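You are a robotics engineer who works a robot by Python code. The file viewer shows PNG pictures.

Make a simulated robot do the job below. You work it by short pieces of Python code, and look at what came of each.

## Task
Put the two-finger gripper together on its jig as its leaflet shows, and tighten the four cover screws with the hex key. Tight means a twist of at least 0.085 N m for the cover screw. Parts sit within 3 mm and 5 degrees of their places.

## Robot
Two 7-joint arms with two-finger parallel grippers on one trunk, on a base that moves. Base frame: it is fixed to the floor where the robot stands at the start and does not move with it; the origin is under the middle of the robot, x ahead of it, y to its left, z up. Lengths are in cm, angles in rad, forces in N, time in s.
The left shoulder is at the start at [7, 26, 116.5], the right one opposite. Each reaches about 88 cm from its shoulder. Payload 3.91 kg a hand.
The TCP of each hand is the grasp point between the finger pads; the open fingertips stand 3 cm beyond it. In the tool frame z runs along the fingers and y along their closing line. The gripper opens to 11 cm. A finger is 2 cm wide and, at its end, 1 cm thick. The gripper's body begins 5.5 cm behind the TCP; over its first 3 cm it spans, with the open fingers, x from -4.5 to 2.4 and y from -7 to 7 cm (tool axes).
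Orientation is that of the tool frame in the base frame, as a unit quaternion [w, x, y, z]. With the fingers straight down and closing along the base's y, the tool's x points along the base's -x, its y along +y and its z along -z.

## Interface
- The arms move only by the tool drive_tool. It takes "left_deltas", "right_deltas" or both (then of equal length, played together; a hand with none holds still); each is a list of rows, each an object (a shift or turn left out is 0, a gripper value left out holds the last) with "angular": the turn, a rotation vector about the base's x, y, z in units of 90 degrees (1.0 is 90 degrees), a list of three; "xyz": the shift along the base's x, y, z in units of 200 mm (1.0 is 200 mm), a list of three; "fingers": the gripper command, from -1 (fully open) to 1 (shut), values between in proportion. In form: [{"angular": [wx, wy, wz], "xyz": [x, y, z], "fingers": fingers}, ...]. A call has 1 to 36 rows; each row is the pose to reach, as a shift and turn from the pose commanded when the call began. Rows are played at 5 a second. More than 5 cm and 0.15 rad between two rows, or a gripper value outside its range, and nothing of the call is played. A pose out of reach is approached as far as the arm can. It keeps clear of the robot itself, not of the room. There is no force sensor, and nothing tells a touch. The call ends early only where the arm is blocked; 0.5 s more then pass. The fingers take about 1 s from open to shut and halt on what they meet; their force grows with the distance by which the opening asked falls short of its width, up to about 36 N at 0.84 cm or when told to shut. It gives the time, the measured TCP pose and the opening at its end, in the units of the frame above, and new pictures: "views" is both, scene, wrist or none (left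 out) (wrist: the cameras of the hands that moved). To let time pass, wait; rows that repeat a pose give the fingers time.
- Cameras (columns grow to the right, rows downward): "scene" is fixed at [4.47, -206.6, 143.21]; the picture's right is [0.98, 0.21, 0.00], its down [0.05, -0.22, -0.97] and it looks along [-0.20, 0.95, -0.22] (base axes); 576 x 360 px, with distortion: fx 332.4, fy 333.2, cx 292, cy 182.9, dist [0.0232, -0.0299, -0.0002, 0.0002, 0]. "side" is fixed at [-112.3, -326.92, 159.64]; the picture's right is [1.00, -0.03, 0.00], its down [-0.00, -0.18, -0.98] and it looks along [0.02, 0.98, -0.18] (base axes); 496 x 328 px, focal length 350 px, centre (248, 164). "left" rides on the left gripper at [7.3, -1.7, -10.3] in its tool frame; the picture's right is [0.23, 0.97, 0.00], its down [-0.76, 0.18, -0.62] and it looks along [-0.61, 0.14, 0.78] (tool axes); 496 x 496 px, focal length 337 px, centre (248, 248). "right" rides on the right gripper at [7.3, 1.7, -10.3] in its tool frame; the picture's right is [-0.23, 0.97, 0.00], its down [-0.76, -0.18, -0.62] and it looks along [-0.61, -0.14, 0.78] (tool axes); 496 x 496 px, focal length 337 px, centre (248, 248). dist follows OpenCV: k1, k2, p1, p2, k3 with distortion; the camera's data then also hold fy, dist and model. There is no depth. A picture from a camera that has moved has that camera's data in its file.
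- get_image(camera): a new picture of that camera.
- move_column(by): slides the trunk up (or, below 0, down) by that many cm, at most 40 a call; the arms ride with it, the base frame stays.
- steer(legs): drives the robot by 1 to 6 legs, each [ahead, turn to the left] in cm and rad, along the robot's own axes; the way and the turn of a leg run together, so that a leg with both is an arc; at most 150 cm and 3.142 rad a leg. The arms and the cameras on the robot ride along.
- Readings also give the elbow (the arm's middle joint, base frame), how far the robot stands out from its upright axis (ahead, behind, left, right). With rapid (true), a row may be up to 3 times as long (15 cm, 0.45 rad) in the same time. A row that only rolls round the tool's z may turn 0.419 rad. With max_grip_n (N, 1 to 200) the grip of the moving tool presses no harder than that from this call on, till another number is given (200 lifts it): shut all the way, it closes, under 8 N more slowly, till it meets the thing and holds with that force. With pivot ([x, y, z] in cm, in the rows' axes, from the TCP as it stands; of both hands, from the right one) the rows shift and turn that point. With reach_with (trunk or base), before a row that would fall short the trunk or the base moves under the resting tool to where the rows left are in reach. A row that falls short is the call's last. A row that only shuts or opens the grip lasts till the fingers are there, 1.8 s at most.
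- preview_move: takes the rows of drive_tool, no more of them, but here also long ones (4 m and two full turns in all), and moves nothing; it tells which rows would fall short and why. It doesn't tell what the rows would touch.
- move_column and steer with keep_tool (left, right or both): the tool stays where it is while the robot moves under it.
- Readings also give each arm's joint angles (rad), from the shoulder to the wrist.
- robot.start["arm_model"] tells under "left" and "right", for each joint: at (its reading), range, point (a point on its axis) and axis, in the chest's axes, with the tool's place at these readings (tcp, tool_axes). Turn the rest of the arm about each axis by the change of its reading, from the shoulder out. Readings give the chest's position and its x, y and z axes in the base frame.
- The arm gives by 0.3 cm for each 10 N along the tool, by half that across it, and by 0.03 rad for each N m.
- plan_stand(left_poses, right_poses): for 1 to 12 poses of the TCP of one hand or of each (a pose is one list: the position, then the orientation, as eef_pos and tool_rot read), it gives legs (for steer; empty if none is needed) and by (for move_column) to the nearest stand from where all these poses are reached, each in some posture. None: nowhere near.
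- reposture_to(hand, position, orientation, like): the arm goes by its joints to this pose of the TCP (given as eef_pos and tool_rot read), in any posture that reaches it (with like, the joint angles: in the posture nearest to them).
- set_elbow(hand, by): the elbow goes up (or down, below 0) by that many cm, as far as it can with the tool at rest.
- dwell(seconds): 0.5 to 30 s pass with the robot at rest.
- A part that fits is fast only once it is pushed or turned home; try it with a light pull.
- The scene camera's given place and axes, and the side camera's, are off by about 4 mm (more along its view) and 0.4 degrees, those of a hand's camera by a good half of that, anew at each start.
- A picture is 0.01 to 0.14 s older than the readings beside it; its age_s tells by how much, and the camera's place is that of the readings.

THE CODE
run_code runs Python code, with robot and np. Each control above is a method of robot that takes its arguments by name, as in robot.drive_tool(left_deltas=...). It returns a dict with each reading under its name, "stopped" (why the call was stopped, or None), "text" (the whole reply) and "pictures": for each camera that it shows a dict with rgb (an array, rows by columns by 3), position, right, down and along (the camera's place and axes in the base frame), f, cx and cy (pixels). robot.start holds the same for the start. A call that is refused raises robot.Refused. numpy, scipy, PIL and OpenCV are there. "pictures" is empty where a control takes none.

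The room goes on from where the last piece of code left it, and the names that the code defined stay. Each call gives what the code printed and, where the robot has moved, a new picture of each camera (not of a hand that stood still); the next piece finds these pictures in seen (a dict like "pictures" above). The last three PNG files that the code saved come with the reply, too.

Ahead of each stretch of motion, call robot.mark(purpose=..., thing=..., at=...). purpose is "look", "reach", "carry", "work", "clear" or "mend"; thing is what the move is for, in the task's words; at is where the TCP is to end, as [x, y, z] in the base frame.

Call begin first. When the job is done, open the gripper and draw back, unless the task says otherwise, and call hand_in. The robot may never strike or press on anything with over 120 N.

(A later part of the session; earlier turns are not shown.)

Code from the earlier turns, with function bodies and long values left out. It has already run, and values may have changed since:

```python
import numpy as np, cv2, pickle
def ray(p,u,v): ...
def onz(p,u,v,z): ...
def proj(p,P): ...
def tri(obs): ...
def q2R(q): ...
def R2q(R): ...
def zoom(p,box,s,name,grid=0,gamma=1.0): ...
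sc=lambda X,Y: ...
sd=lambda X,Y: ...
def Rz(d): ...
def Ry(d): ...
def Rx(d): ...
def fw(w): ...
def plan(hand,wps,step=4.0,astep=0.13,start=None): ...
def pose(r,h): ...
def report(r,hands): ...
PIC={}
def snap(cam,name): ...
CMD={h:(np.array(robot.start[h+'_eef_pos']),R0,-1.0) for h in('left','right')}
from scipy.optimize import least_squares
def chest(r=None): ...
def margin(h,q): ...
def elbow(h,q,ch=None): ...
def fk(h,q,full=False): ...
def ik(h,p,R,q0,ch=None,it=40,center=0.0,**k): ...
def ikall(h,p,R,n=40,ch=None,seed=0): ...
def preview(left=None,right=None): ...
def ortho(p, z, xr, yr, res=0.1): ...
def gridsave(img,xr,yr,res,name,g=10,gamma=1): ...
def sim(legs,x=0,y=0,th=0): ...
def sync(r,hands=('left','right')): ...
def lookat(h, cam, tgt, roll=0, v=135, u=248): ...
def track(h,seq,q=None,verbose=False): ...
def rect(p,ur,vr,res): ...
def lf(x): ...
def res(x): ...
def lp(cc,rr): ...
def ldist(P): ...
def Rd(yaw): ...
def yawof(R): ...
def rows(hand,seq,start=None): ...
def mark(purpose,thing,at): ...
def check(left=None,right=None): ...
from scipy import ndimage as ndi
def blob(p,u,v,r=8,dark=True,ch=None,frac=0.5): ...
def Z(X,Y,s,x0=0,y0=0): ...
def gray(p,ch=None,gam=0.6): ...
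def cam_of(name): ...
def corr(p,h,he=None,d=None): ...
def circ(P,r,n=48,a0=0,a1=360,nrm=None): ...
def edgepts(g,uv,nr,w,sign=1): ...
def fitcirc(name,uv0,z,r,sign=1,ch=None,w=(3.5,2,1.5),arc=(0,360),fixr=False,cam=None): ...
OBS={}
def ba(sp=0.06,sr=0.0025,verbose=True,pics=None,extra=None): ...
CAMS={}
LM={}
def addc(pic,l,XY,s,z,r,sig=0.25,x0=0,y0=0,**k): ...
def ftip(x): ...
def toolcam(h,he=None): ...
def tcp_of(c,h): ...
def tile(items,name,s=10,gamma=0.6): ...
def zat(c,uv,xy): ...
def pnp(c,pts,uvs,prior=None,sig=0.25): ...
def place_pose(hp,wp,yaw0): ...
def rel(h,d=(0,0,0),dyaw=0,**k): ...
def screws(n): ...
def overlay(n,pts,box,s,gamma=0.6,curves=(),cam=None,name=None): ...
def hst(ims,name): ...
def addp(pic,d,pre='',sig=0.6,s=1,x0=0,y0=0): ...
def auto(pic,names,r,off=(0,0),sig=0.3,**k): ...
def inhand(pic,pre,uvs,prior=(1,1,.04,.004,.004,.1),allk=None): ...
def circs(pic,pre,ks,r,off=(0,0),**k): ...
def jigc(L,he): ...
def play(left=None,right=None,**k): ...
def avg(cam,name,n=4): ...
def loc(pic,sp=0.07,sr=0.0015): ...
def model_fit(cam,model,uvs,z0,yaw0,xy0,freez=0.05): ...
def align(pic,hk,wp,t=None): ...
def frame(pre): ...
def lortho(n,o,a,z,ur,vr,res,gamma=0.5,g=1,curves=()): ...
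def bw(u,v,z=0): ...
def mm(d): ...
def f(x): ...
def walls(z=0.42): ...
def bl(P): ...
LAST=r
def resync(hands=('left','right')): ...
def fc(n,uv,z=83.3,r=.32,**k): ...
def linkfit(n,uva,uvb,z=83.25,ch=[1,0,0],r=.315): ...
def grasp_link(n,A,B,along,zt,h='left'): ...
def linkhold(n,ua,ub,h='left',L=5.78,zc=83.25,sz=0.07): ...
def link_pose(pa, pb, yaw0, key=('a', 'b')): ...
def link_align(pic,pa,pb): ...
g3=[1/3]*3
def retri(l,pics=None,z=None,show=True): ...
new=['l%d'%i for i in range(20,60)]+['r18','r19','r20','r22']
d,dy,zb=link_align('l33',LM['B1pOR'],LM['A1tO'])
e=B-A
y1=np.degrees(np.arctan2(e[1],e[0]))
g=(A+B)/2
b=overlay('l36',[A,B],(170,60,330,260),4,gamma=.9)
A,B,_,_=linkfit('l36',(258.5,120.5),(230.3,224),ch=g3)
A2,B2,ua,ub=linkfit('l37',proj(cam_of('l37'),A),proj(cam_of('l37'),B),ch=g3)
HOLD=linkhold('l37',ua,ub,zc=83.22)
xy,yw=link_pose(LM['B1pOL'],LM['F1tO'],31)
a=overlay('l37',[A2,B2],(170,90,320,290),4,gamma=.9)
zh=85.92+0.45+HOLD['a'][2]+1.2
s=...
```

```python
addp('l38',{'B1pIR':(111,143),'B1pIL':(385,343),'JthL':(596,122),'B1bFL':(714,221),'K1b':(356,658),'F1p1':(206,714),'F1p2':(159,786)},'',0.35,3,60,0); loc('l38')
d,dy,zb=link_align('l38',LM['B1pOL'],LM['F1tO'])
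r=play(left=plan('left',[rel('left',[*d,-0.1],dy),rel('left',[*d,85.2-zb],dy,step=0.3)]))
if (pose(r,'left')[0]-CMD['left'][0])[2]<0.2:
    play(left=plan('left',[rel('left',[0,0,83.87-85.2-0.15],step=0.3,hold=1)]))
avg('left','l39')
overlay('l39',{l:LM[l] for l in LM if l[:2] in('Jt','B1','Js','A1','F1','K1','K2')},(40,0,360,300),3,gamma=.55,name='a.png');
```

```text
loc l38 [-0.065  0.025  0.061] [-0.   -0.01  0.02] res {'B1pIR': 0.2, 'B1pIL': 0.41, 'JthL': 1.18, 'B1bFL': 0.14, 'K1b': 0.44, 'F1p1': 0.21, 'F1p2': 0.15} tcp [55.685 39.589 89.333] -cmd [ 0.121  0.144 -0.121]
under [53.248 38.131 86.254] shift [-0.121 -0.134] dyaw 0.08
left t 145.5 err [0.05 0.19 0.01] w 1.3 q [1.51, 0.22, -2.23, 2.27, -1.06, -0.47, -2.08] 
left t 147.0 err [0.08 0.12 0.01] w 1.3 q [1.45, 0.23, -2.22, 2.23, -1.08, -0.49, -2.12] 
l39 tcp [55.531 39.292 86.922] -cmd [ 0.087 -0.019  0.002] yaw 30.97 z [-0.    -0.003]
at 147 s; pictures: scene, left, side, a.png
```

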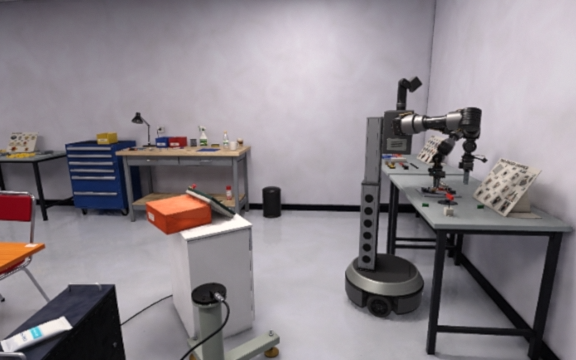

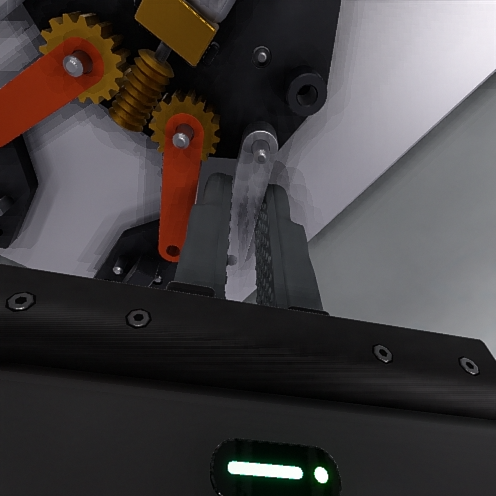

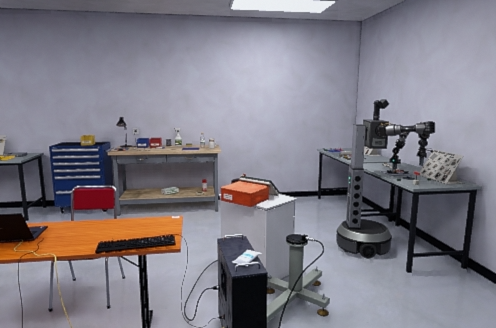

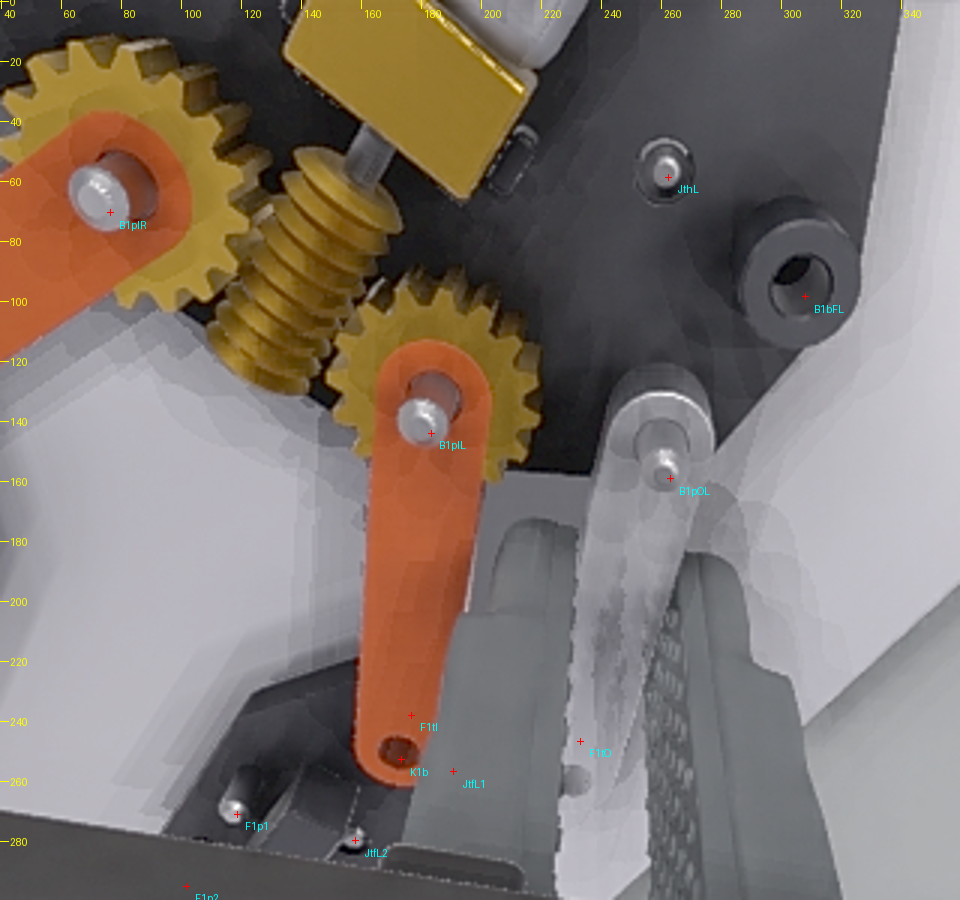

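```python
mark('clear','plain link',[58,41,92])
play(left=plan('left',[rel('left',[0,0,0.1],w=1.85),dict(w=1.85),rel('left',[0,0,2.5],step=1.2),dict(p=[59.5,42.5,93],R=Rd(65),w=2.6)])); avg('left','l40')
mark('reach','joint pin',[63.4,69.8,87])
play(left=plan('left',[dict(p=[62.8,64,93],R=Rd(110),step=4.5),dict(p=[63.4,69.77,90.3],R=Rd(120),step=2.5)])); avg('left','l41')
a=overlay('l40',{l:LM[l] for l in LM if l[:2] in('Jt','B1','Js','A1','F1','K1','K2')},(130,0,430,200),4,gamma=.55); b=overlay('l41',[],(130,60,350,260),4,gamma=.9); hst([a,b],'a.png')
```

```text
left t 149.2 err [ 0.08  0.22 -0.03] w 2.62 q [1.62, 0.39, -2.15, 2.31, -1.1, -0.34, -1.61] 
l40 tcp [59.516 42.632 92.864] -cmd [ 0.016  0.132 -0.136] yaw 65.02 z [ 0.001 -0.005]
left t 151.7 err [-0.17  0.1  -0.06] w 2.62 q [1.57, 1.26, -2.14, 2.06, -1.06, -0.25, -1.75] 
l41 tcp [63.444 69.805 90.157] -cmd [ 0.044  0.035 -0.143] yaw 119.81 z [ 0.002 -0.006]
at 152 s; pictures: scene, left, side
```

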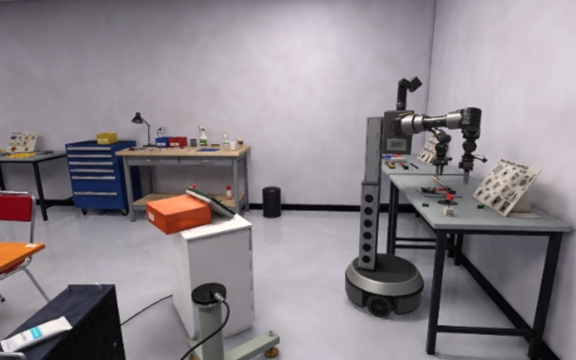

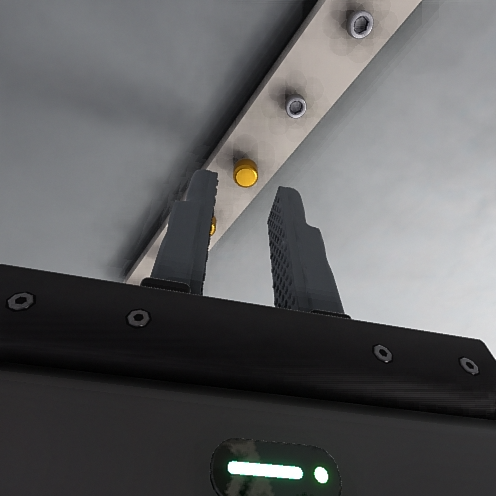

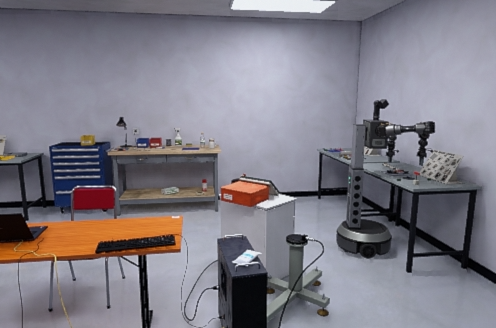

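View /workdir/runs/start0/a.png

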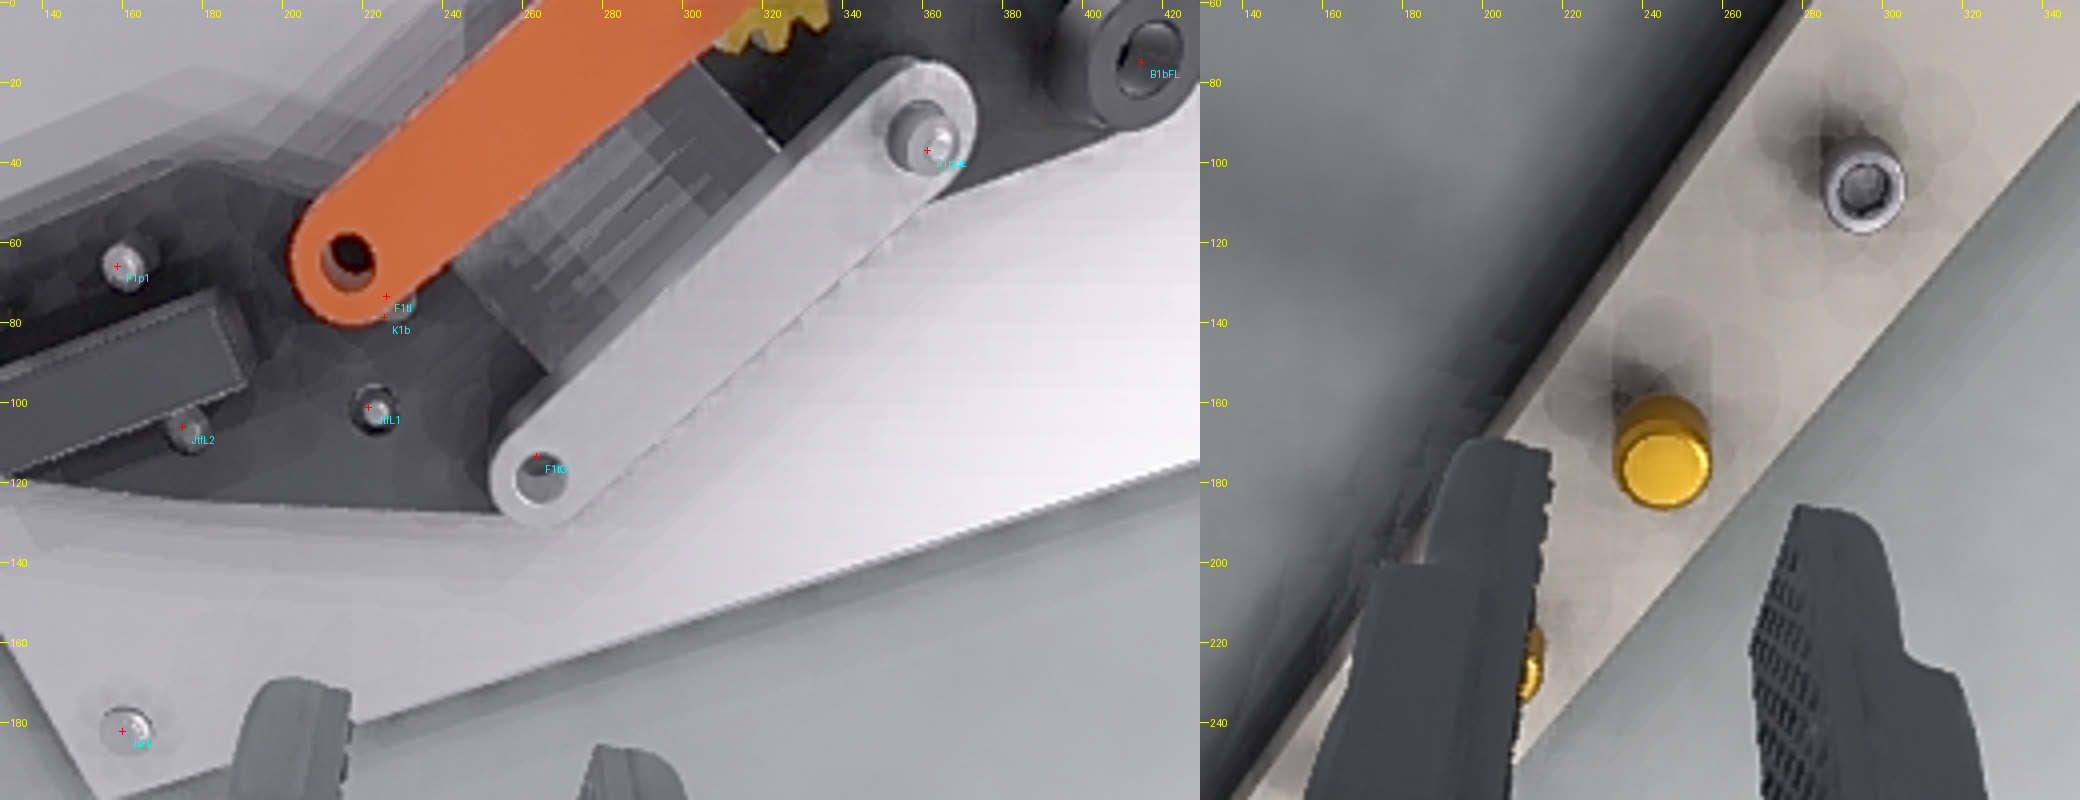

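```python
addp('l40',{'F1p1':(122,268),'JtfL1':(376,412),'JtfL2':(188,432),'JsFL':(127,731)},'',0.4,4,130,0); addp('l40',{'B1pOL':(932,145),'B1bFL':(1150,60)},'',1.2,4,130,0); loc('l40')
c=cam_of('l40')
q=fitcirc('l40',Z(349,262,4,130,0),85.07,.32,ch=[1,-1,0]); K1=onz(c,*q[0],85.07); print(q,K1,K1-LM['F1tI'])
q=fitcirc('l40',Z(541,478,4,130,0),85.07,.32); K3=onz(c,*q[0],85.07); print(q,K3,K3-LM['F1tO'])
print('base moved',onz(c,*OBS['l40','B1pOL'][:2],85.75)-LM['B1pOL'],onz(c,*OBS['l40','B1bFL'][:2],85.24)-LM['B1bFL'])
tile([(PIC['l41'],(245,172),20),(PIC['l1'],(125,186),14),(PIC['l1'],(166,193),14),(PIC['l1'],(206,201),14)][:1],'a.png',12,.9)
a=[np.array(zoom(PIC['l41'],(225,152,265,192),12,'/tmp/t.bmp',10,.9))]+[np.array(zoom(PIC['l1'],(u-14,v-15,u+14,v+15),12,'/tmp/t.bmp',10,.9)) for u,v in[(125,186),(166,193),(206,201),(245,208)]]; hst(a,'a.png')
```

```text
loc l40 [ 0.072 -0.04  -0.031] [-0.   -0.01 -0.01] res {'F1p1': 0.39, 'JtfL1': 0.75, 'JtfL2': 0.52, 'JsFL': 0.49, 'B1pOL': 2.16, 'B1bFL': 1.15} tcp [59.588 42.592 92.833] -cmd [ 0.088  0.092 -0.167]
(array([216.662,  65.512]), np.float64(0.27418368250730524), 0.10787743401182083, 48) [59.962 37.832 85.07 ] [ 0.32  -0.693  1.19 ]
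(array([264.985, 119.188]), np.float64(0.33507596591283767), 0.10833309164312624, 48) [58.091 40.84  85.07 ] [ 0.039 -0.109  1.19 ]
base moved [ 0.03  -0.086 -0.   ] [-0.007 -0.04   0.01 ]
at 152 s; pictures: a.png
```

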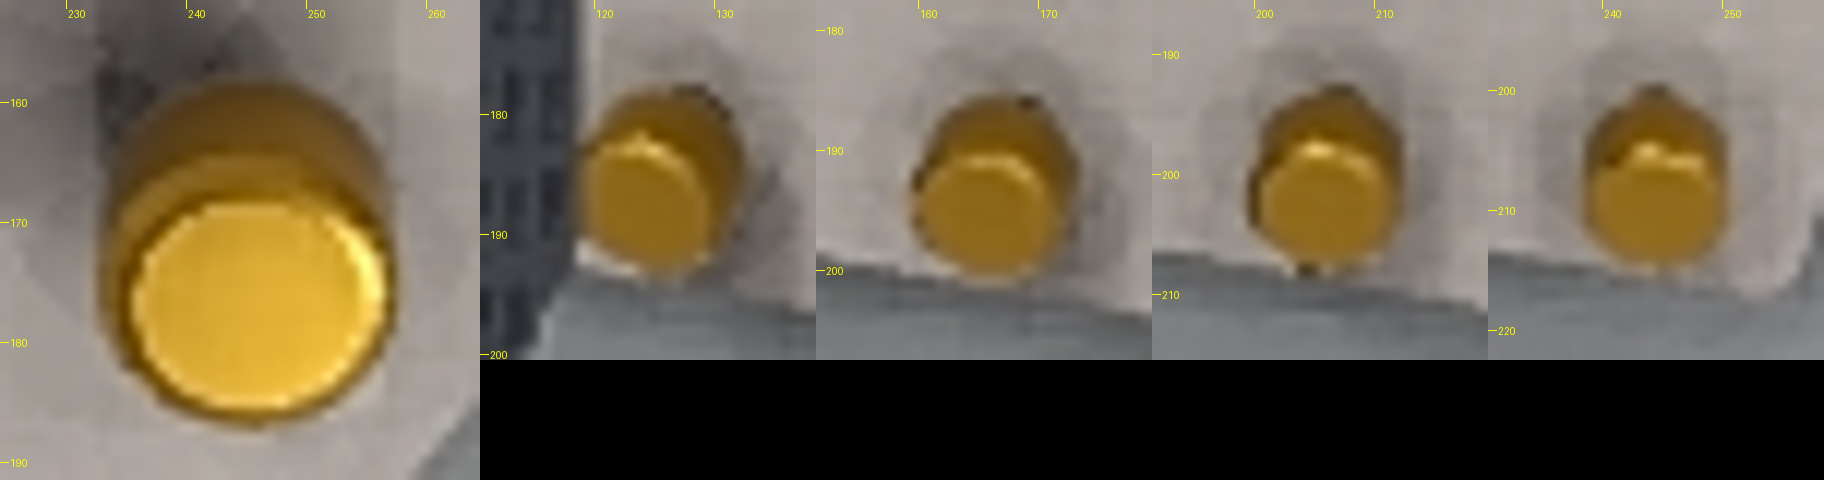

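```python
P,e=tri([(cam_of('l41'),245.9,177.0),(cam_of('l1'),124.1,188.0)]); print(P,e); zp=P[2]
c=cam_of('l41'); PINS=[P]+[onz(cam_of('l1'),*uv,zp) for uv in[(165.3,196),(205.4,203.2),(244.5,210.3)]]; print(np.array(PINS))
print('top r',fitcirc('l41',(245.9,177),zp,.5,sign=-1,ch=[.5,.5,0]),'outer',np.linalg.norm(onz(c,232.6,175,zp-.15)-onz(c,257.6,175,zp-.15)))
e=(c['position']-P)[:2]; e/=np.linalg.norm(e); print('head bottom',zat(c,(245,158),P[:2]+e*.57))
print('S4',tri([(c,295.5,107),(cam_of('l0'),355.8,308.3),(cam_of('l3'),*Z(1120,684,3,60,60))]),'S3',tri([(c,361,25),(cam_of('l0'),326.3,306.3),(cam_of('l1'),41,168)]))
print('rack corner',tri([(cam_of('l2'),*Z(1262,420,3)),(cam_of('l0'),256.5,288.5)]))
```

```text
[63.327 69.744 85.061] [0.011050629047213868, 0.011050629047216114]
[[63.327 69.744 85.061]
 [62.893 73.688 85.061]
 [62.396 77.652 85.061]
 [61.905 81.643 85.061]]
top r (array([245.963, 176.552]), np.float64(0.5227669451927132), 0.24323860058698574, 48) outer 1.2854637334719152
head bottom 84.01810518569944
S4 (array([63.832, 65.777, 84.325]), [0.025772964275029227, 0.0378274032023234, 0.025651806654207937]) S3 (array([64.273, 61.779, 84.296]), [0.023824655184440834, 0.06546549868483023, 0.046628785846452386])
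rack corner (array([63.99 , 52.119, 83.492]), [0.005822392856413428, 0.005822392856417887])
at 152 s; pictures: none, as the robot has not moved
```

```python
def pin_grab(n,uv,zt=87.2,ztop=85.06):
    c=cam_of(n); q=fitcirc(n,uv,ztop,.52,sign=-1,ch=[.5,.5,0]); P=onz(c,*q[0],ztop); t,R=tcp_of(c,'left'); d=np.array([P[0],P[1],zt])-t; print(q,P,'move',d)
    play(left=plan('left',[rel('left',d,step=1.3),dict(w=0)])); return P
P=pin_grab('l41',(245.9,177)); avg('left','l42')
mark('carry','joint pin',[59.9,37.9,88.3])
play(left=plan('left',[rel('left',[0,0,2.2],step=0.75),dict(p=[63,66,92.5],step=3)])); avg('left','l43')
hst([np.array(zoom(PIC[n],(205,150,295,240),9,'/tmp/t.bmp',10,.8)) for n in('l42','l43')],'a.png')
```

```text
(array([245.957, 176.534]), np.float64(0.5234145980008575), 0.22916536048807884, 48) [63.347 69.733 85.06 ] move [-0.096 -0.072 -2.957]
left t 153.4 err [-0.01  0.03  0.02] w 1.15 q [1.49, 1.23, -2.14, 2.0, -0.97, -0.28, -1.78] 
l42 tcp [63.397 69.856 87.31 ] -cmd [ 0.093  0.158 -0.033] yaw 120.26 z [ 0.001 -0.006]
left t 154.9 err [-0.01  0.17  0.06] w 1.15 q [1.59, 1.2, -2.08, 2.17, -1.15, -0.26, -1.56] 
l43 tcp [62.937 66.08  92.327] -cmd [-0.063  0.08  -0.173] yaw 120.32 z [ 0.002 -0.004]
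at 155 s; pictures: scene, left, side, a.png
```

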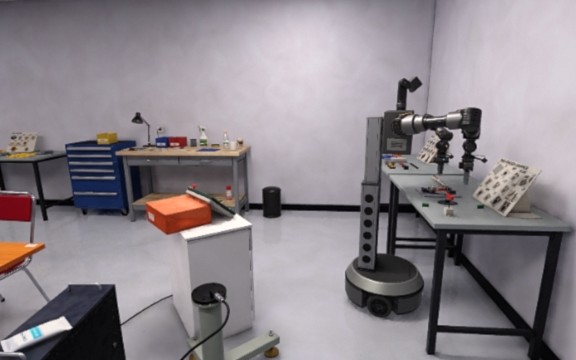

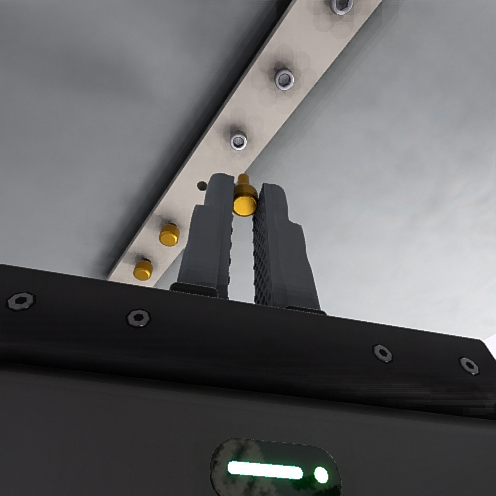

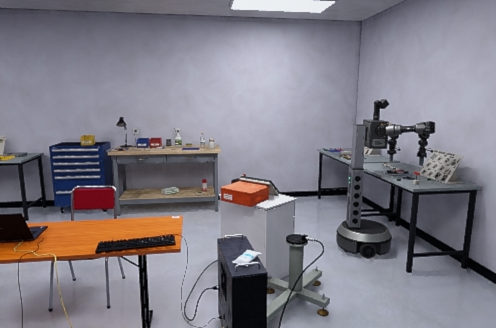

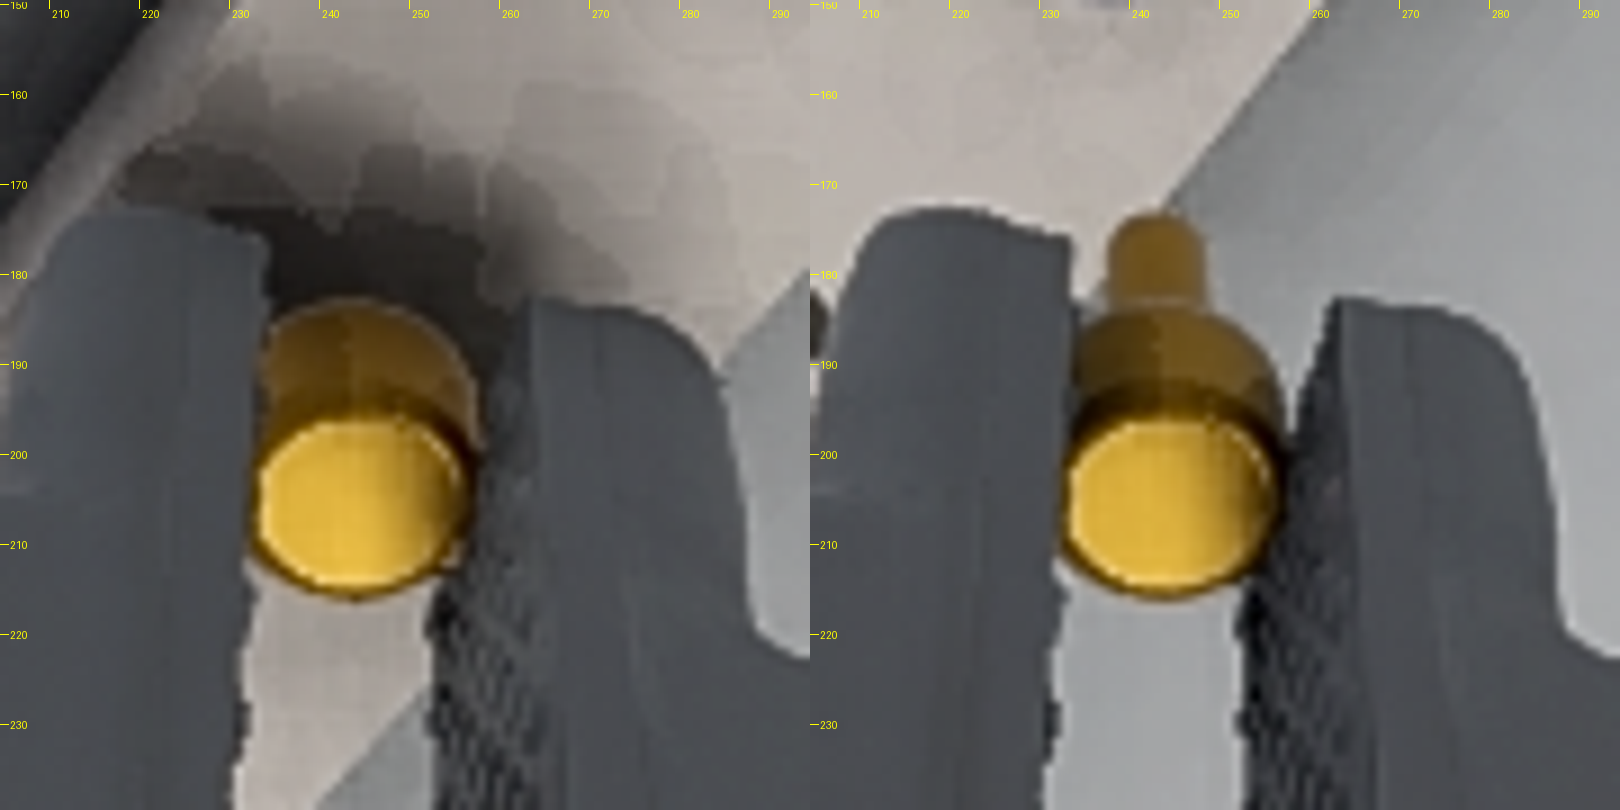

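```python
tc=toolcam('left')
for z in(2.1,2.2,2.3):
    H=onz(tc,244.2,205.6,z); e=(tc['position']-H)[:2]; e/=np.linalg.norm(e); zt_=zat(tc,(242.9,173.2),H[:2]+e*.25); print(H,'head bottom',zat(tc,(243.5,183),H[:2]+e*.58),'tip',zt_,onz(tc,242.9,173.2,zt_)[:2]-e*.25)
H=onz(tc,244.2,205.6,2.2); HOLD=dict(top=H,tip=np.array([H[0],H[1],5.1]))
yw=120; xy=(K1-Rd(yw).apply(HOLD['tip']))[:2]
s=plan('left',[dict(p=[xy[0]+.2,xy[1]+3,92.2],step=4.5),dict(p=[*xy,85.07+5.1+0.55],step=2)])
play(left=s); avg('left','l44')
overlay('l44',{l:LM[l] for l in LM if l[:2] in('Jt','B1','Js','A1','F1','K1','K2')},(60,0,460,280),4,gamma=.55,name='a.png');
```

```text
[0.061 0.014 2.1  ] head bottom 3.0953734122271364 tip 4.757601924873107 [ 0.045 -0.062]
[0.002 0.027 2.2  ] head bottom 3.211873099160991 tip 4.882443716743545 [-0.014 -0.05 ]
[-0.057  0.041  2.3  ] head bottom 3.328372786094839 tip 5.00728550861397 [-0.074 -0.037]
left t 157.2 err [ 0.06 -0.01  0.11] w 1.15 q [1.47, 0.31, -2.01, 2.17, -1.23, -0.34, -0.65] 
l44 tcp [60.073 37.889 90.67 ] -cmd [ 0.088  0.042 -0.05 ] yaw 119.97 z [ 0.002 -0.003]
at 157 s; pictures: scene, left, side, a.png
```

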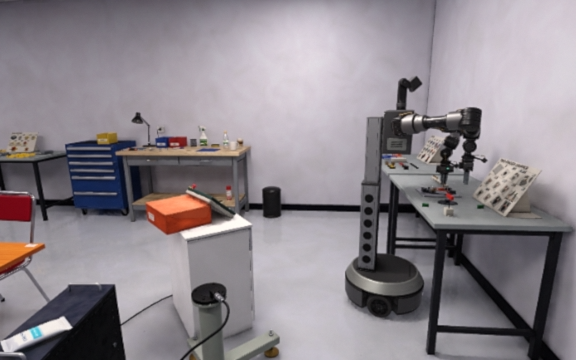

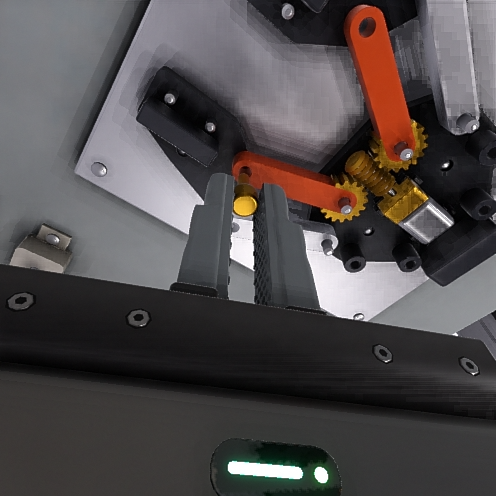

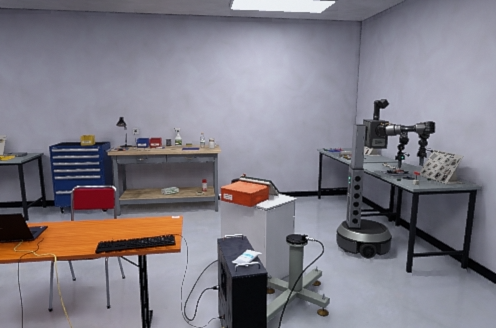

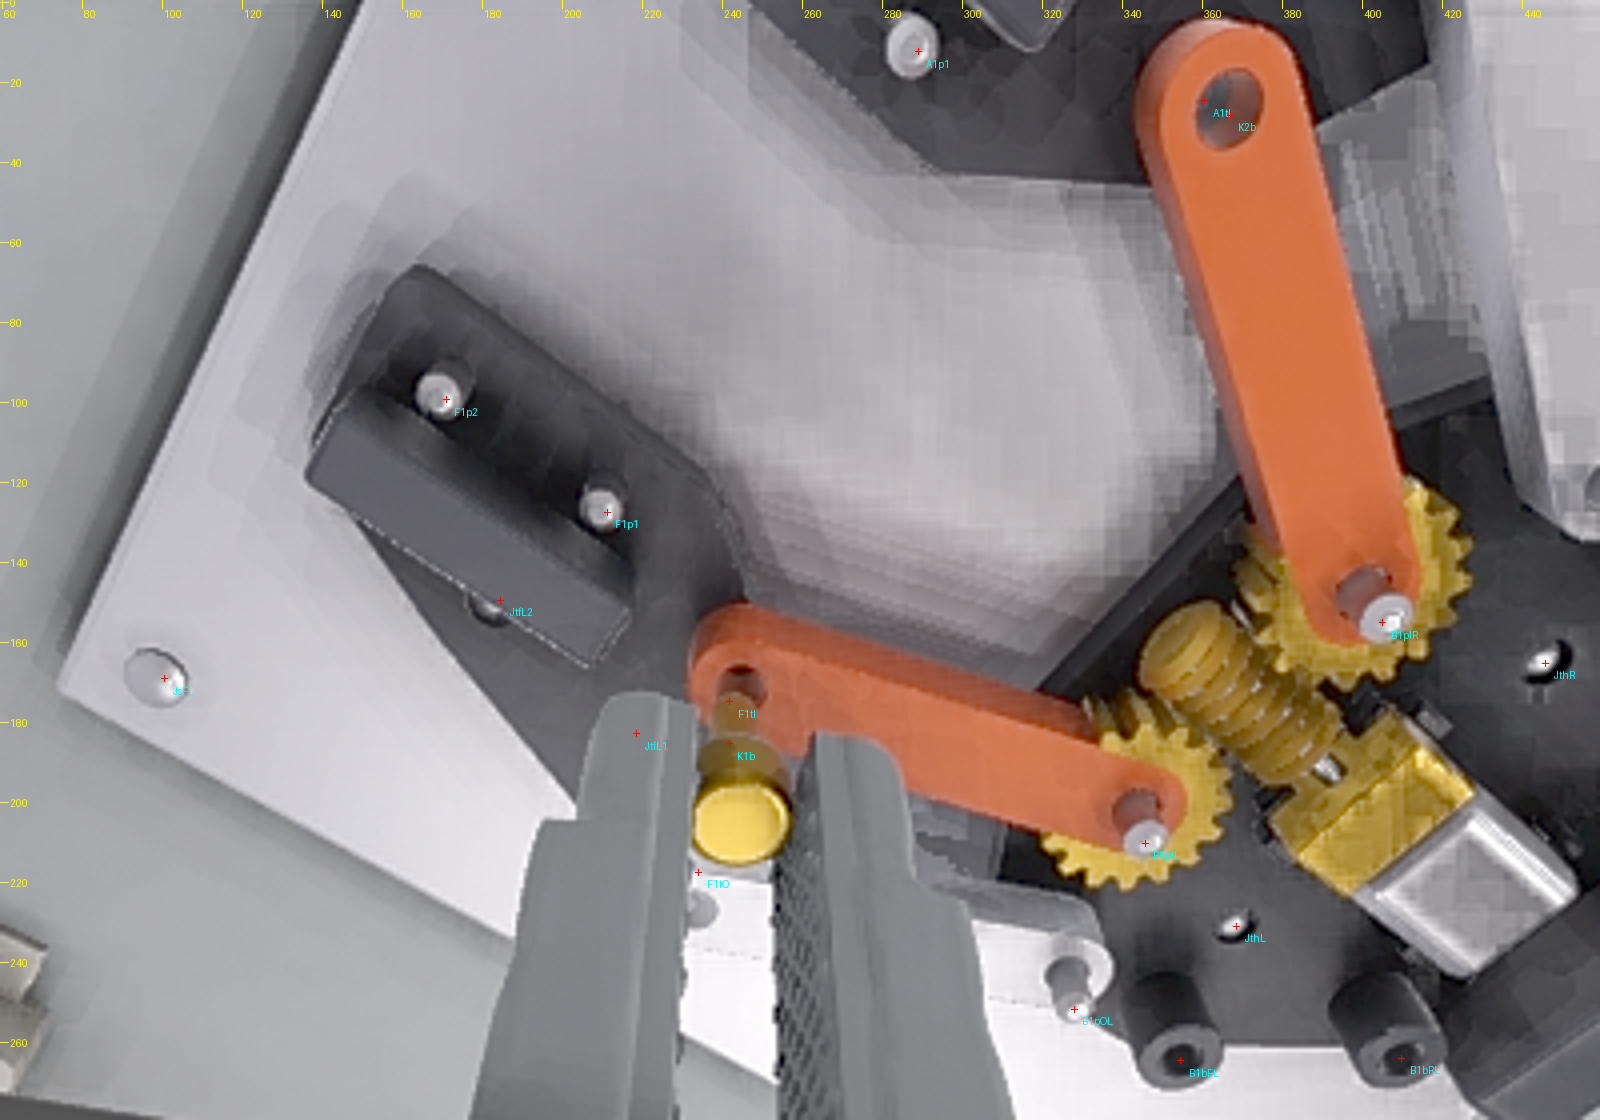

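```python
addp('l39',{'B1pIR':(98,197),'B1pIL':(423,421),'JthL':(665,171),'B1bFL':(802,284),'B1pOL':(662,470),'F1p1':(233,811),'JtfL2':(354,838)},'',0.4,3,40,0)
addp('l44',{'F1p2':(437,394),'F1p1':(601,508),'JsFL':(156,677),'A1p1':(912,47),'B1pIR':(1387,618),'B1pIL':(1146,838),'JthR':(1545,662),'JthL':(1235,926),'B1pOL':(1075,1006),'B1bFL':(1183,1057),'B1bRL':(1407,1057)},'',0.35,4,60,0)
def refit(pics,groups,sig=0.06):
    """planar motion of landmark groups (prefixes) together with the cameras"""
    names=[[l for l in LM if l.startswith(g)] for g in groups]; cen=[np.mean([LM[l] for l in n],0) for n in names]
    def moved(x):
        L={}
        for i,n in enumerate(names):
            R=Rz(x[3*i+2]); 
            for l in n: L[l]=R.apply(LM[l]-cen[i])+cen[i]+[x[3*i],x[3*i+1],0]
        return L
    ng=3*len(groups); ob={p:[(k[1],v) for k,v in OBS.items() if k[0]==p and k[1] in LM] for p in pics}
    def f(x):
        L=moved(x); r=[x[:ng]/np.tile([sig,sig,sig*15],len(groups))]
        for i,p in enumerate(pics):
            d=x[ng+6*i:ng+6*i+6]; c=corr(PIC[p],'left' if p[0]=='l' else 'right',None,d); o=np.array([v for l,v in ob[p]])
            r+=[((proj(c,np.array([L.get(l,LM[l]) for l,v in ob[p]]))-o[:,:2])/o[:,2:]).ravel(),d/np.r_[[.07]*3,[.0007]*3]]
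        return np.concatenate(r)
    s=least_squares(f,np.zeros(ng+6*len(pics)),loss='soft_l1',f_scale=2,x_scale=np.r_[np.tile([.1,.1,1],len(groups)),np.tile([.1]*3+[.003]*3,len(pics))])
    print({g:s.x[3*i:3*i+3].round(3).tolist() for i,g in enumerate(groups)}); LM.update(moved(s.x))
    for p in pics: out=loc(p)
    return out
for l in('B1pOL','B1bFL'): OBS['l40',l]=(*OBS['l40',l][:2],0.5)
t,R=refit(['l39','l40','l44'],['B1','F1'])
c=cam_of('l44'); q=fitcirc('l44',Z(745,686,4,60,0),85.07,.32,ch=[1,-1,0],arc=(200,400),fixr=True); K1n=onz(c,*q[0],85.07); print(q,K1n,K1,LM['F1tI'],np.linalg.norm((K1n-LM['B1pIL'])[:2]),np.linalg.norm((LM['F1tI']-LM['B1pIL'])[:2]))
HOLD['tip']=np.array([-0.01,-0.03,5.0]); T=t+R.apply(HOLD['tip']); print(T)
q=fitcirc('l44',Z(1229,110,4,60,0),85.07,.32,ch=[1,-1,0]); print(onz(c,*q[0],85.07)-LM['K2b'],LM['A1tI'],LM['K2b'])
```

```text
{'B1': [-0.019, -0.081, -0.12], 'F1': [0.017, -0.022, 0.093]}
loc l39 [ 0.029  0.066 -0.01 ] [-0.   -0.01 -0.  ] res {'B1pIR': 0.19, 'B1pIL': 0.3, 'JthL': 0.46, 'B1bFL': 0.79, 'B1pOL': 0.89, 'F1p1': 0.14, 'JtfL2': 0.32} tcp [55.56  39.358 86.912] -cmd [ 0.117  0.047 -0.008]
loc l40 [ 0.066 -0.063  0.005] [-0.   -0.01  0.01] res {'F1p1': 0.12, 'JtfL1': 0.56, 'JtfL2': 0.3, 'JsFL': 0.53, 'B1pOL': 0.68, 'B1bFL': 0.6} tcp [59.581 42.569 92.869] -cmd [ 0.081  0.069 -0.131]
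loc l44 [-0.079 -0.012 -0.073] [ 0.01 -0.01 -0.01] res {'F1p2': 0.22, 'F1p1': 0.18, 'JsFL': 0.23, 'A1p1': 0.2, 'B1pIR': 0.36, 'B1pIL': 0.48, 'JthR': 0.31, 'JthL': 0.29, 'B1pOL': 0.19, 'B1bFL': 0.47, 'B1bRL': 0.62} tcp [59.993 37.877 90.597] -cmd [ 0.008  0.03  -0.123]
(array([244.442, 172.886]), np.float64(0.3200021459747625), 0.3795406780313827, 48) [59.954 37.878 85.07 ] [59.962 37.832 85.07 ] [59.658 38.5   83.88 ] 5.781275724067599 5.817591300400598
[60.025 37.884 85.597]
[-0.007 -0.021  0.   ] [60.687 29.776 83.878] [60.708 29.832 85.07 ]
at 157 s; pictures: none, as the robot has not moved
```

```python
d=np.array([59.956,37.86])-T[:2]
r=play(left=plan('left',[rel('left',[*d,-0.2]),rel('left',[*d,84.25-T[2]],step=0.3)]))
if (pose(r,'left')[0]-CMD['left'][0])[2]<0.2:
    mark('mend','gear link',CMD['left'][0]+[-0.3,0.63,0])
    d2=np.array([59.65,38.49])-[59.956,37.86]
    play(left=plan('left',[rel('left',[*d2,0],step=0.2,hold=1)]))
avg('left','l45')
overlay('l45',{l:LM[l] for l in LM if l[:2] in('Jt','B1','Js','A1','F1','K1','K2')},(60,0,460,280),3,gamma=.55,name='a.png');
```

```text
left t 158.5 err [ 0.02  0.01 -0.23] w 1.15 q [1.44, 0.31, -2.02, 2.14, -1.21, -0.37, -0.69] 
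left t 159.6 err [ 0.1  -0.03 -0.18] w 1.15 q [1.44, 0.32, -2.02, 2.16, -1.22, -0.38, -0.68] 
l45 tcp [59.67  38.427 89.28 ] -cmd [ 0.06  -0.026 -0.093] yaw 119.97 z [-0.    -0.006]
at 160 s; pictures: scene, left, side, a.png
```

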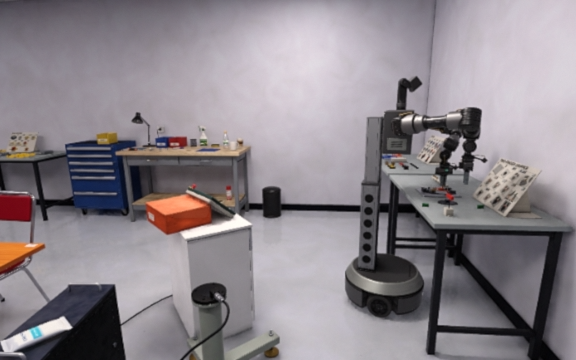

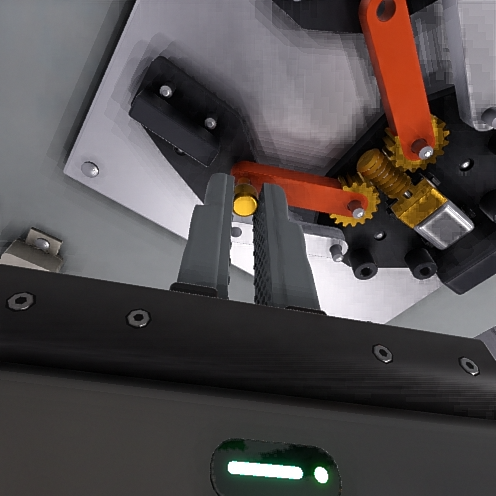

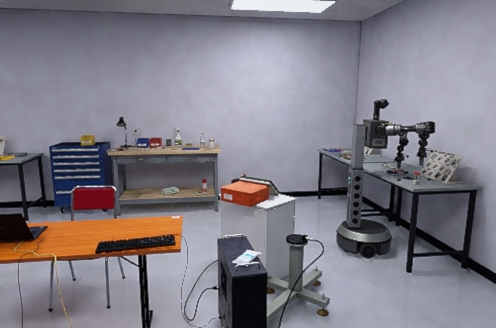

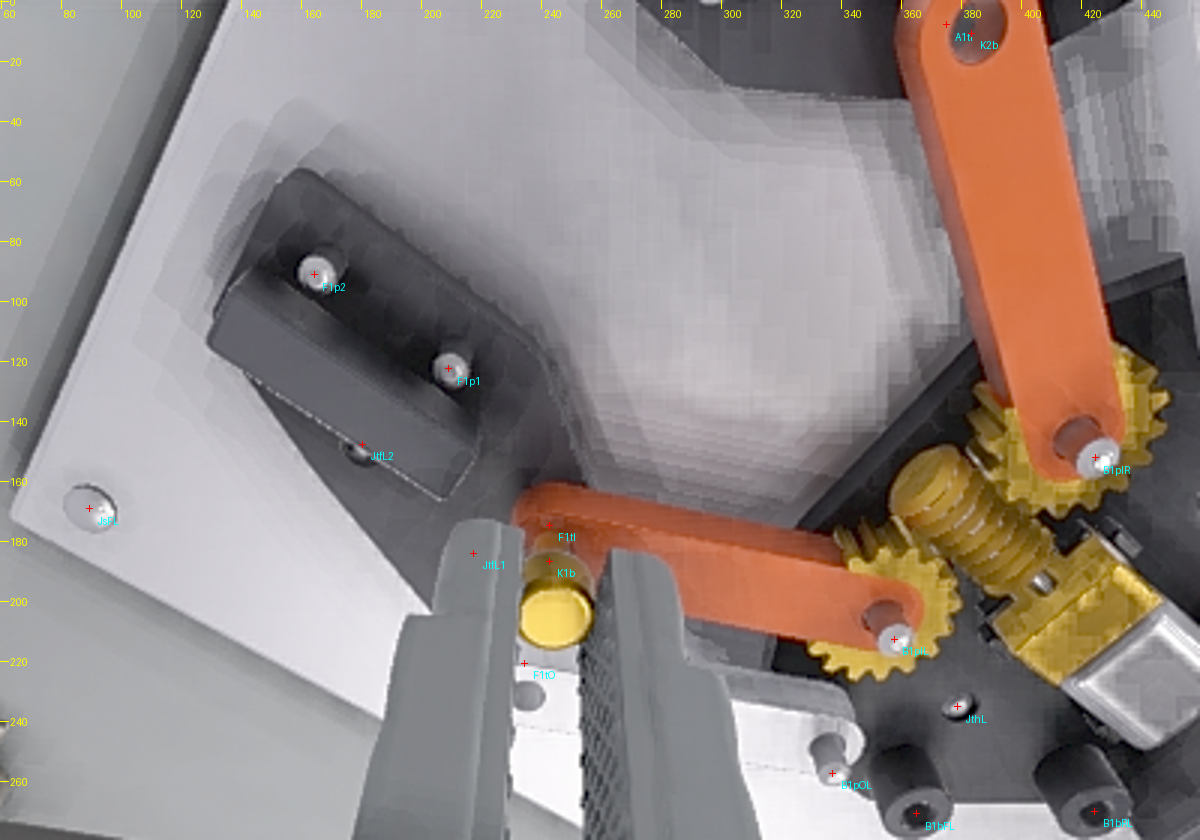

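```python
addp('l45',{'F1p2':(317,274),'F1p1':(450,371),'JsFL':(90,509),'B1pIR':(1098,458),'B1pIL':(896,639),'JthL':(959,706),'B1pOL':(834,773),'B1bFL':(917,815),'B1bRL':(1096,812)},'',0.4,3,60,0); t,R=loc('l45')
T=t+R.apply(HOLD['tip']); d=(LM['F1tI']-T)[:2]; print(T,d)
mark('work','joint pin',[59.65,38.5,88.27])
r=play(left=plan('left',[rel('left',[*d,-0.1]),rel('left',[*d,88.27-t[2]-0.15],step=0.25,hold=1)])); avg('left','l46')
hst([overlay('l46',{l:LM[l] for l in LM if l[:2] in('Jt','B1','Js','A1','F1')},(60,60,400,280),3,gamma=.55),np.array(zoom(PIC['l46'],(215,155,285,228),9,'/tmp/t.bmp',10,.8))],'a.png')
```

```text
loc l45 [ 0.029  0.019 -0.017] [0.   0.   0.01] res {'F1p2': 0.39, 'F1p1': 0.69, 'JsFL': 0.15, 'B1pIR': 0.17, 'B1pIL': 0.16, 'JthL': 0.38, 'B1pOL': 0.16, 'B1bFL': 0.42, 'B1bRL': 0.09} tcp [59.698 38.446 89.263] -cmd [ 0.089 -0.007 -0.11 ]
[59.718 38.441 84.263] [-0.06   0.059]
left t 161.3 err [-0.11  0.06  0.  ] w 1.15 q [1.41, 0.32, -2.03, 2.14, -1.2, -0.4, -0.7] 
l46 tcp [59.803 38.58  88.146] -cmd [ 0.253  0.068 -0.084] yaw 119.96 z [ 0.003 -0.003]
at 161 s; pictures: scene, left, side, a.png
```

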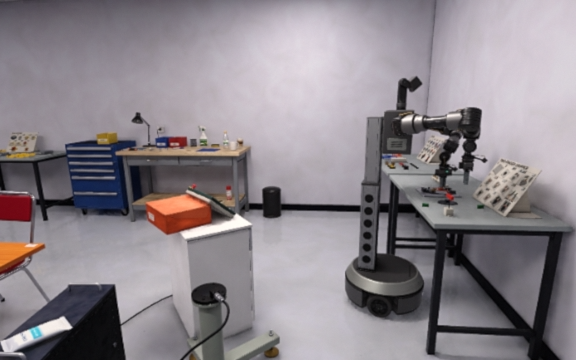

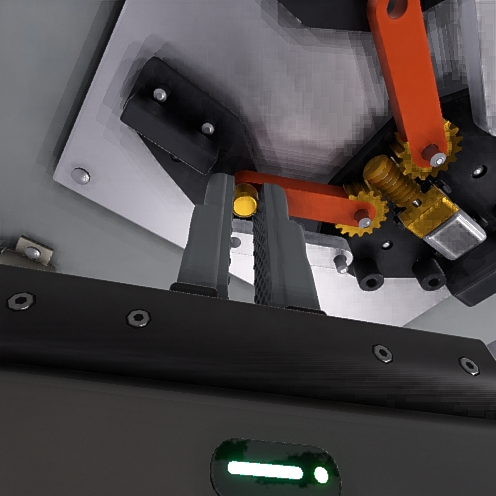

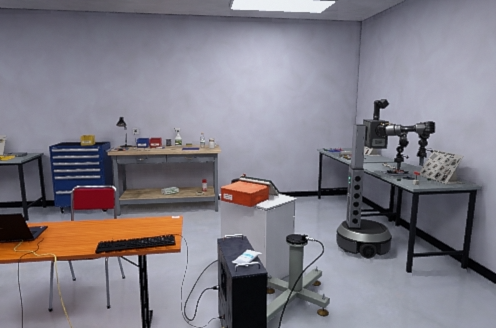

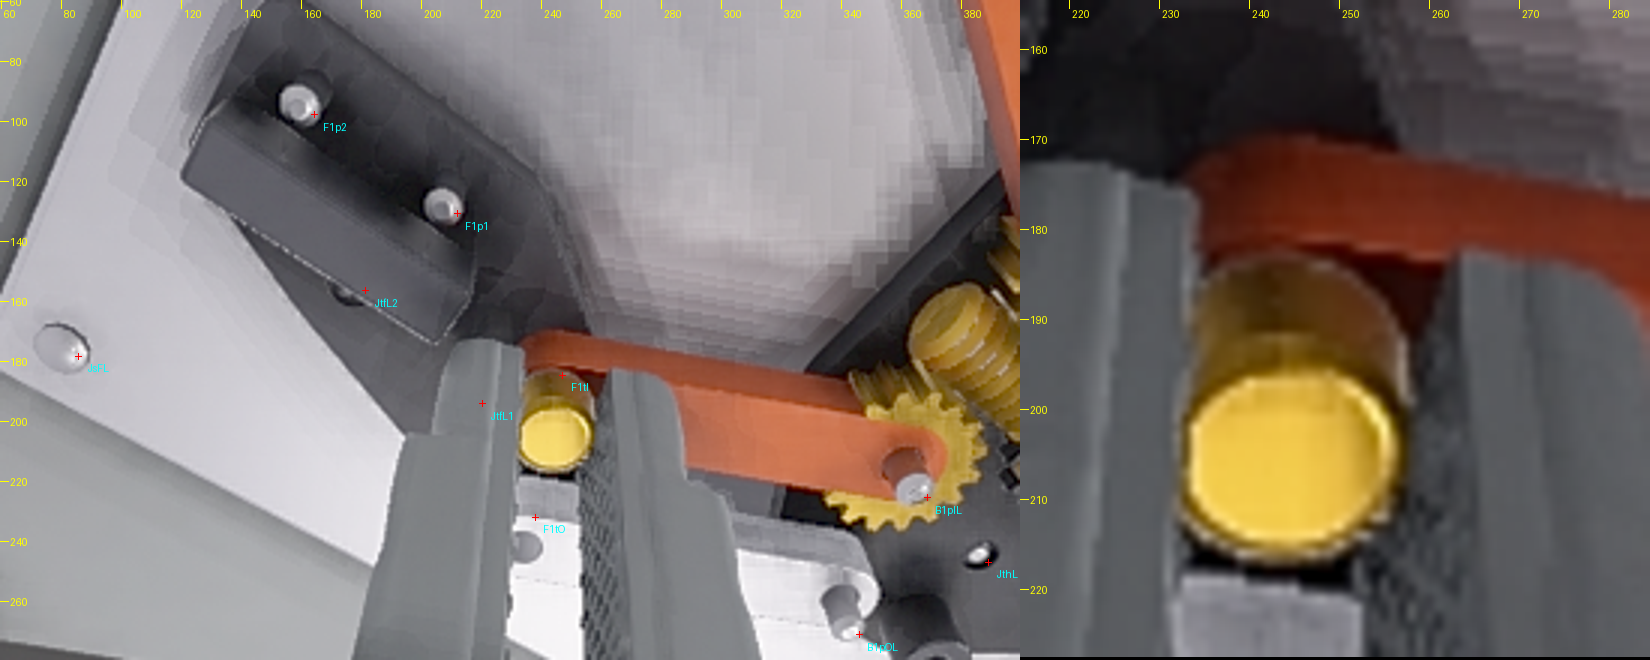

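```python
def trk(n0,n1,ls=None,r=7,srch=7,sig=0.35,show=False):
    """carry observations of picture n0 over to n1 by patch matching (level patches warped by the cameras)"""
    c0=cam_of(n0); CAMS.pop(n1,None); c1=cam_of(n1); g0=gray(PIC[n0]); g1=gray(PIC[n1]); S=4; out={}
    for l in (ls or [k[1] for k in OBS if k[0]==n0 and k[1] in LM]):
        z=LM[l][2]; P=onz(c0,*OBS[n0,l][:2],z); uv=proj(c1,P)
        if uv.min()<r or uv[0]>495-r or uv[1]>300: continue
        a=np.arange(-r*S,r*S+1)/S; X,Y=np.meshgrid(uv[0]+a,uv[1]+a)
        D=(X[...,None]-c1['cx'])/c1['f']*c1['right']+(Y[...,None]-c1['cy'])/c1['f']*c1['down']+c1['along']; W=c1['position']+D*((z-c1['position'][2])/D[...,2:]); U=proj(c0,W)
        T=ndi.map_coordinates(g0,[U[...,1],U[...,0]],order=3,mode='nearest').astype(np.float32)
        b=np.arange(-(r+srch)*S,(r+srch)*S+1)/S; X,Y=np.meshgrid(uv[0]+b,uv[1]+b); I=ndi.map_coordinates(g1,[Y,X],order=3,mode='nearest').astype(np.float32)
        m=cv2.matchTemplate(I,T,cv2.TM_CCOEFF_NORMED); j,i=np.unravel_index(m.argmax(),m.shape); q=uv+np.array([i,j])/S-srch
        if m.max()>0.8: OBS[n1,l]=(*q,sig)
        out[l]=(np.round(q-uv,2).tolist(),round(float(m.max()),2))
    if show: print(out)
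    return out
trk('l45','l46',show=True); t0_,R=loc('l46')
play(left=plan('left',[rel('left',[0,0,-0.6],step=0.3,hold=1)])); avg('left','l47',2); trk('l46','l47'); loc('l47')
play(left=plan('left',[rel('left',[0,0,1.05],step=0.35,hold=1)])); avg('left','l48',2); trk('l47','l48'); loc('l48')
for l in('F1p1','F1p2','JsFL','B1pIL','JthL'): print(l,[np.round(OBS[n,l][:2],2).tolist() for n in('l46','l47','l48') if (n,l) in OBS])
hst([np.array(zoom(PIC[n],(190,140,290,240),6,'/tmp/t.bmp',10,.7)) for n in('l46','l47','l48')],'a.png')
```

```text
{'F1p2': ([-5.25, -3.0], 0.97), 'F1p1': ([-4.75, -2.75], 0.95), 'JsFL': ([-5.25, -2.25], 0.97), 'B1pIR': ([-4.25, -3.5], 0.95), 'B1pIL': ([-4.0, -2.75], 0.89), 'JthL': ([-3.25, -2.5], 0.96), 'B1pOL': ([-3.75, -2.5], 0.94), 'B1bFL': ([-3.25, -2.25], 0.97), 'B1bRL': ([-3.25, -2.25], 0.94)}
loc l46 [-0.222 -0.051  0.047] [-0.02  0.03 -0.02] res {'F1p2': 0.44, 'F1p1': 1.1, 'JsFL': 1.13, 'B1pIR': 0.43, 'B1pIL': 0.23, 'JthL': 0.68, 'B1pOL': 0.42, 'B1bFL': 0.34, 'B1bRL': 0.11} tcp [59.581 38.529 88.193] -cmd [ 0.032  0.017 -0.037]
left t 162.0 err [-0.17 -0.07  0.47] w 1.15 q [1.41, 0.32, -2.03, 2.13, -1.2, -0.4, -0.71] 
l47 tcp [59.589 38.433 88.109] -cmd [ 0.04  -0.079  0.479] yaw 119.98 z [ 0.004 -0.004]
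loc l47 [0.014 0.053 0.002] [-0.01  0.02 -0.02] res {'F1p2': 0.45, 'F1p1': 1.06, 'JsFL': 0.83, 'B1pIR': 0.34, 'B1pIL': 0.11, 'JthL': 0.67, 'B1pOL': 0.61, 'B1bFL': 0.3, 'B1bRL': 0.15} tcp [59.603 38.486 88.111] -cmd [ 0.054 -0.026  0.481]
left t 163.0 err [ 0.05  0.02 -0.01] w 1.15 q [1.42, 0.32, -2.03, 2.15, -1.21, -0.39, -0.69] 
l48 tcp [59.576 38.496 88.607] -cmd [ 0.027 -0.016 -0.073] yaw 119.81 z [ 0.002 -0.004]
loc l48 [ 0.075 -0.019  0.068] [0.   0.02 0.03] res {'F1p2': 0.51, 'F1p1': 0.59, 'JsFL': 0.69, 'B1pIR': 0.26, 'B1pIL': 0.32, 'JthL': 0.64, 'B1pOL': 0.47, 'B1bFL': 0.32, 'B1bRL': 0.09} tcp [59.652 38.477 88.675] -cmd [ 0.102 -0.035 -0.005]
F1p1 [[207.06, 128.76], [206.69, 130.57], [208.64, 126.48]]
F1p2 [[159.42, 94.49], [158.94, 96.37], [162.39, 93.57]]
JsFL [[80.32, 175.97], [80.09, 177.53], [85.06, 173.34]]
B1pIL [[364.66, 222.46], [364.57, 224.49], [361.58, 218.58]]
JthL [[385.81, 244.03], [385.94, 245.75], [383.15, 239.91]]
at 163 s; pictures: scene, left, side, a.png
```

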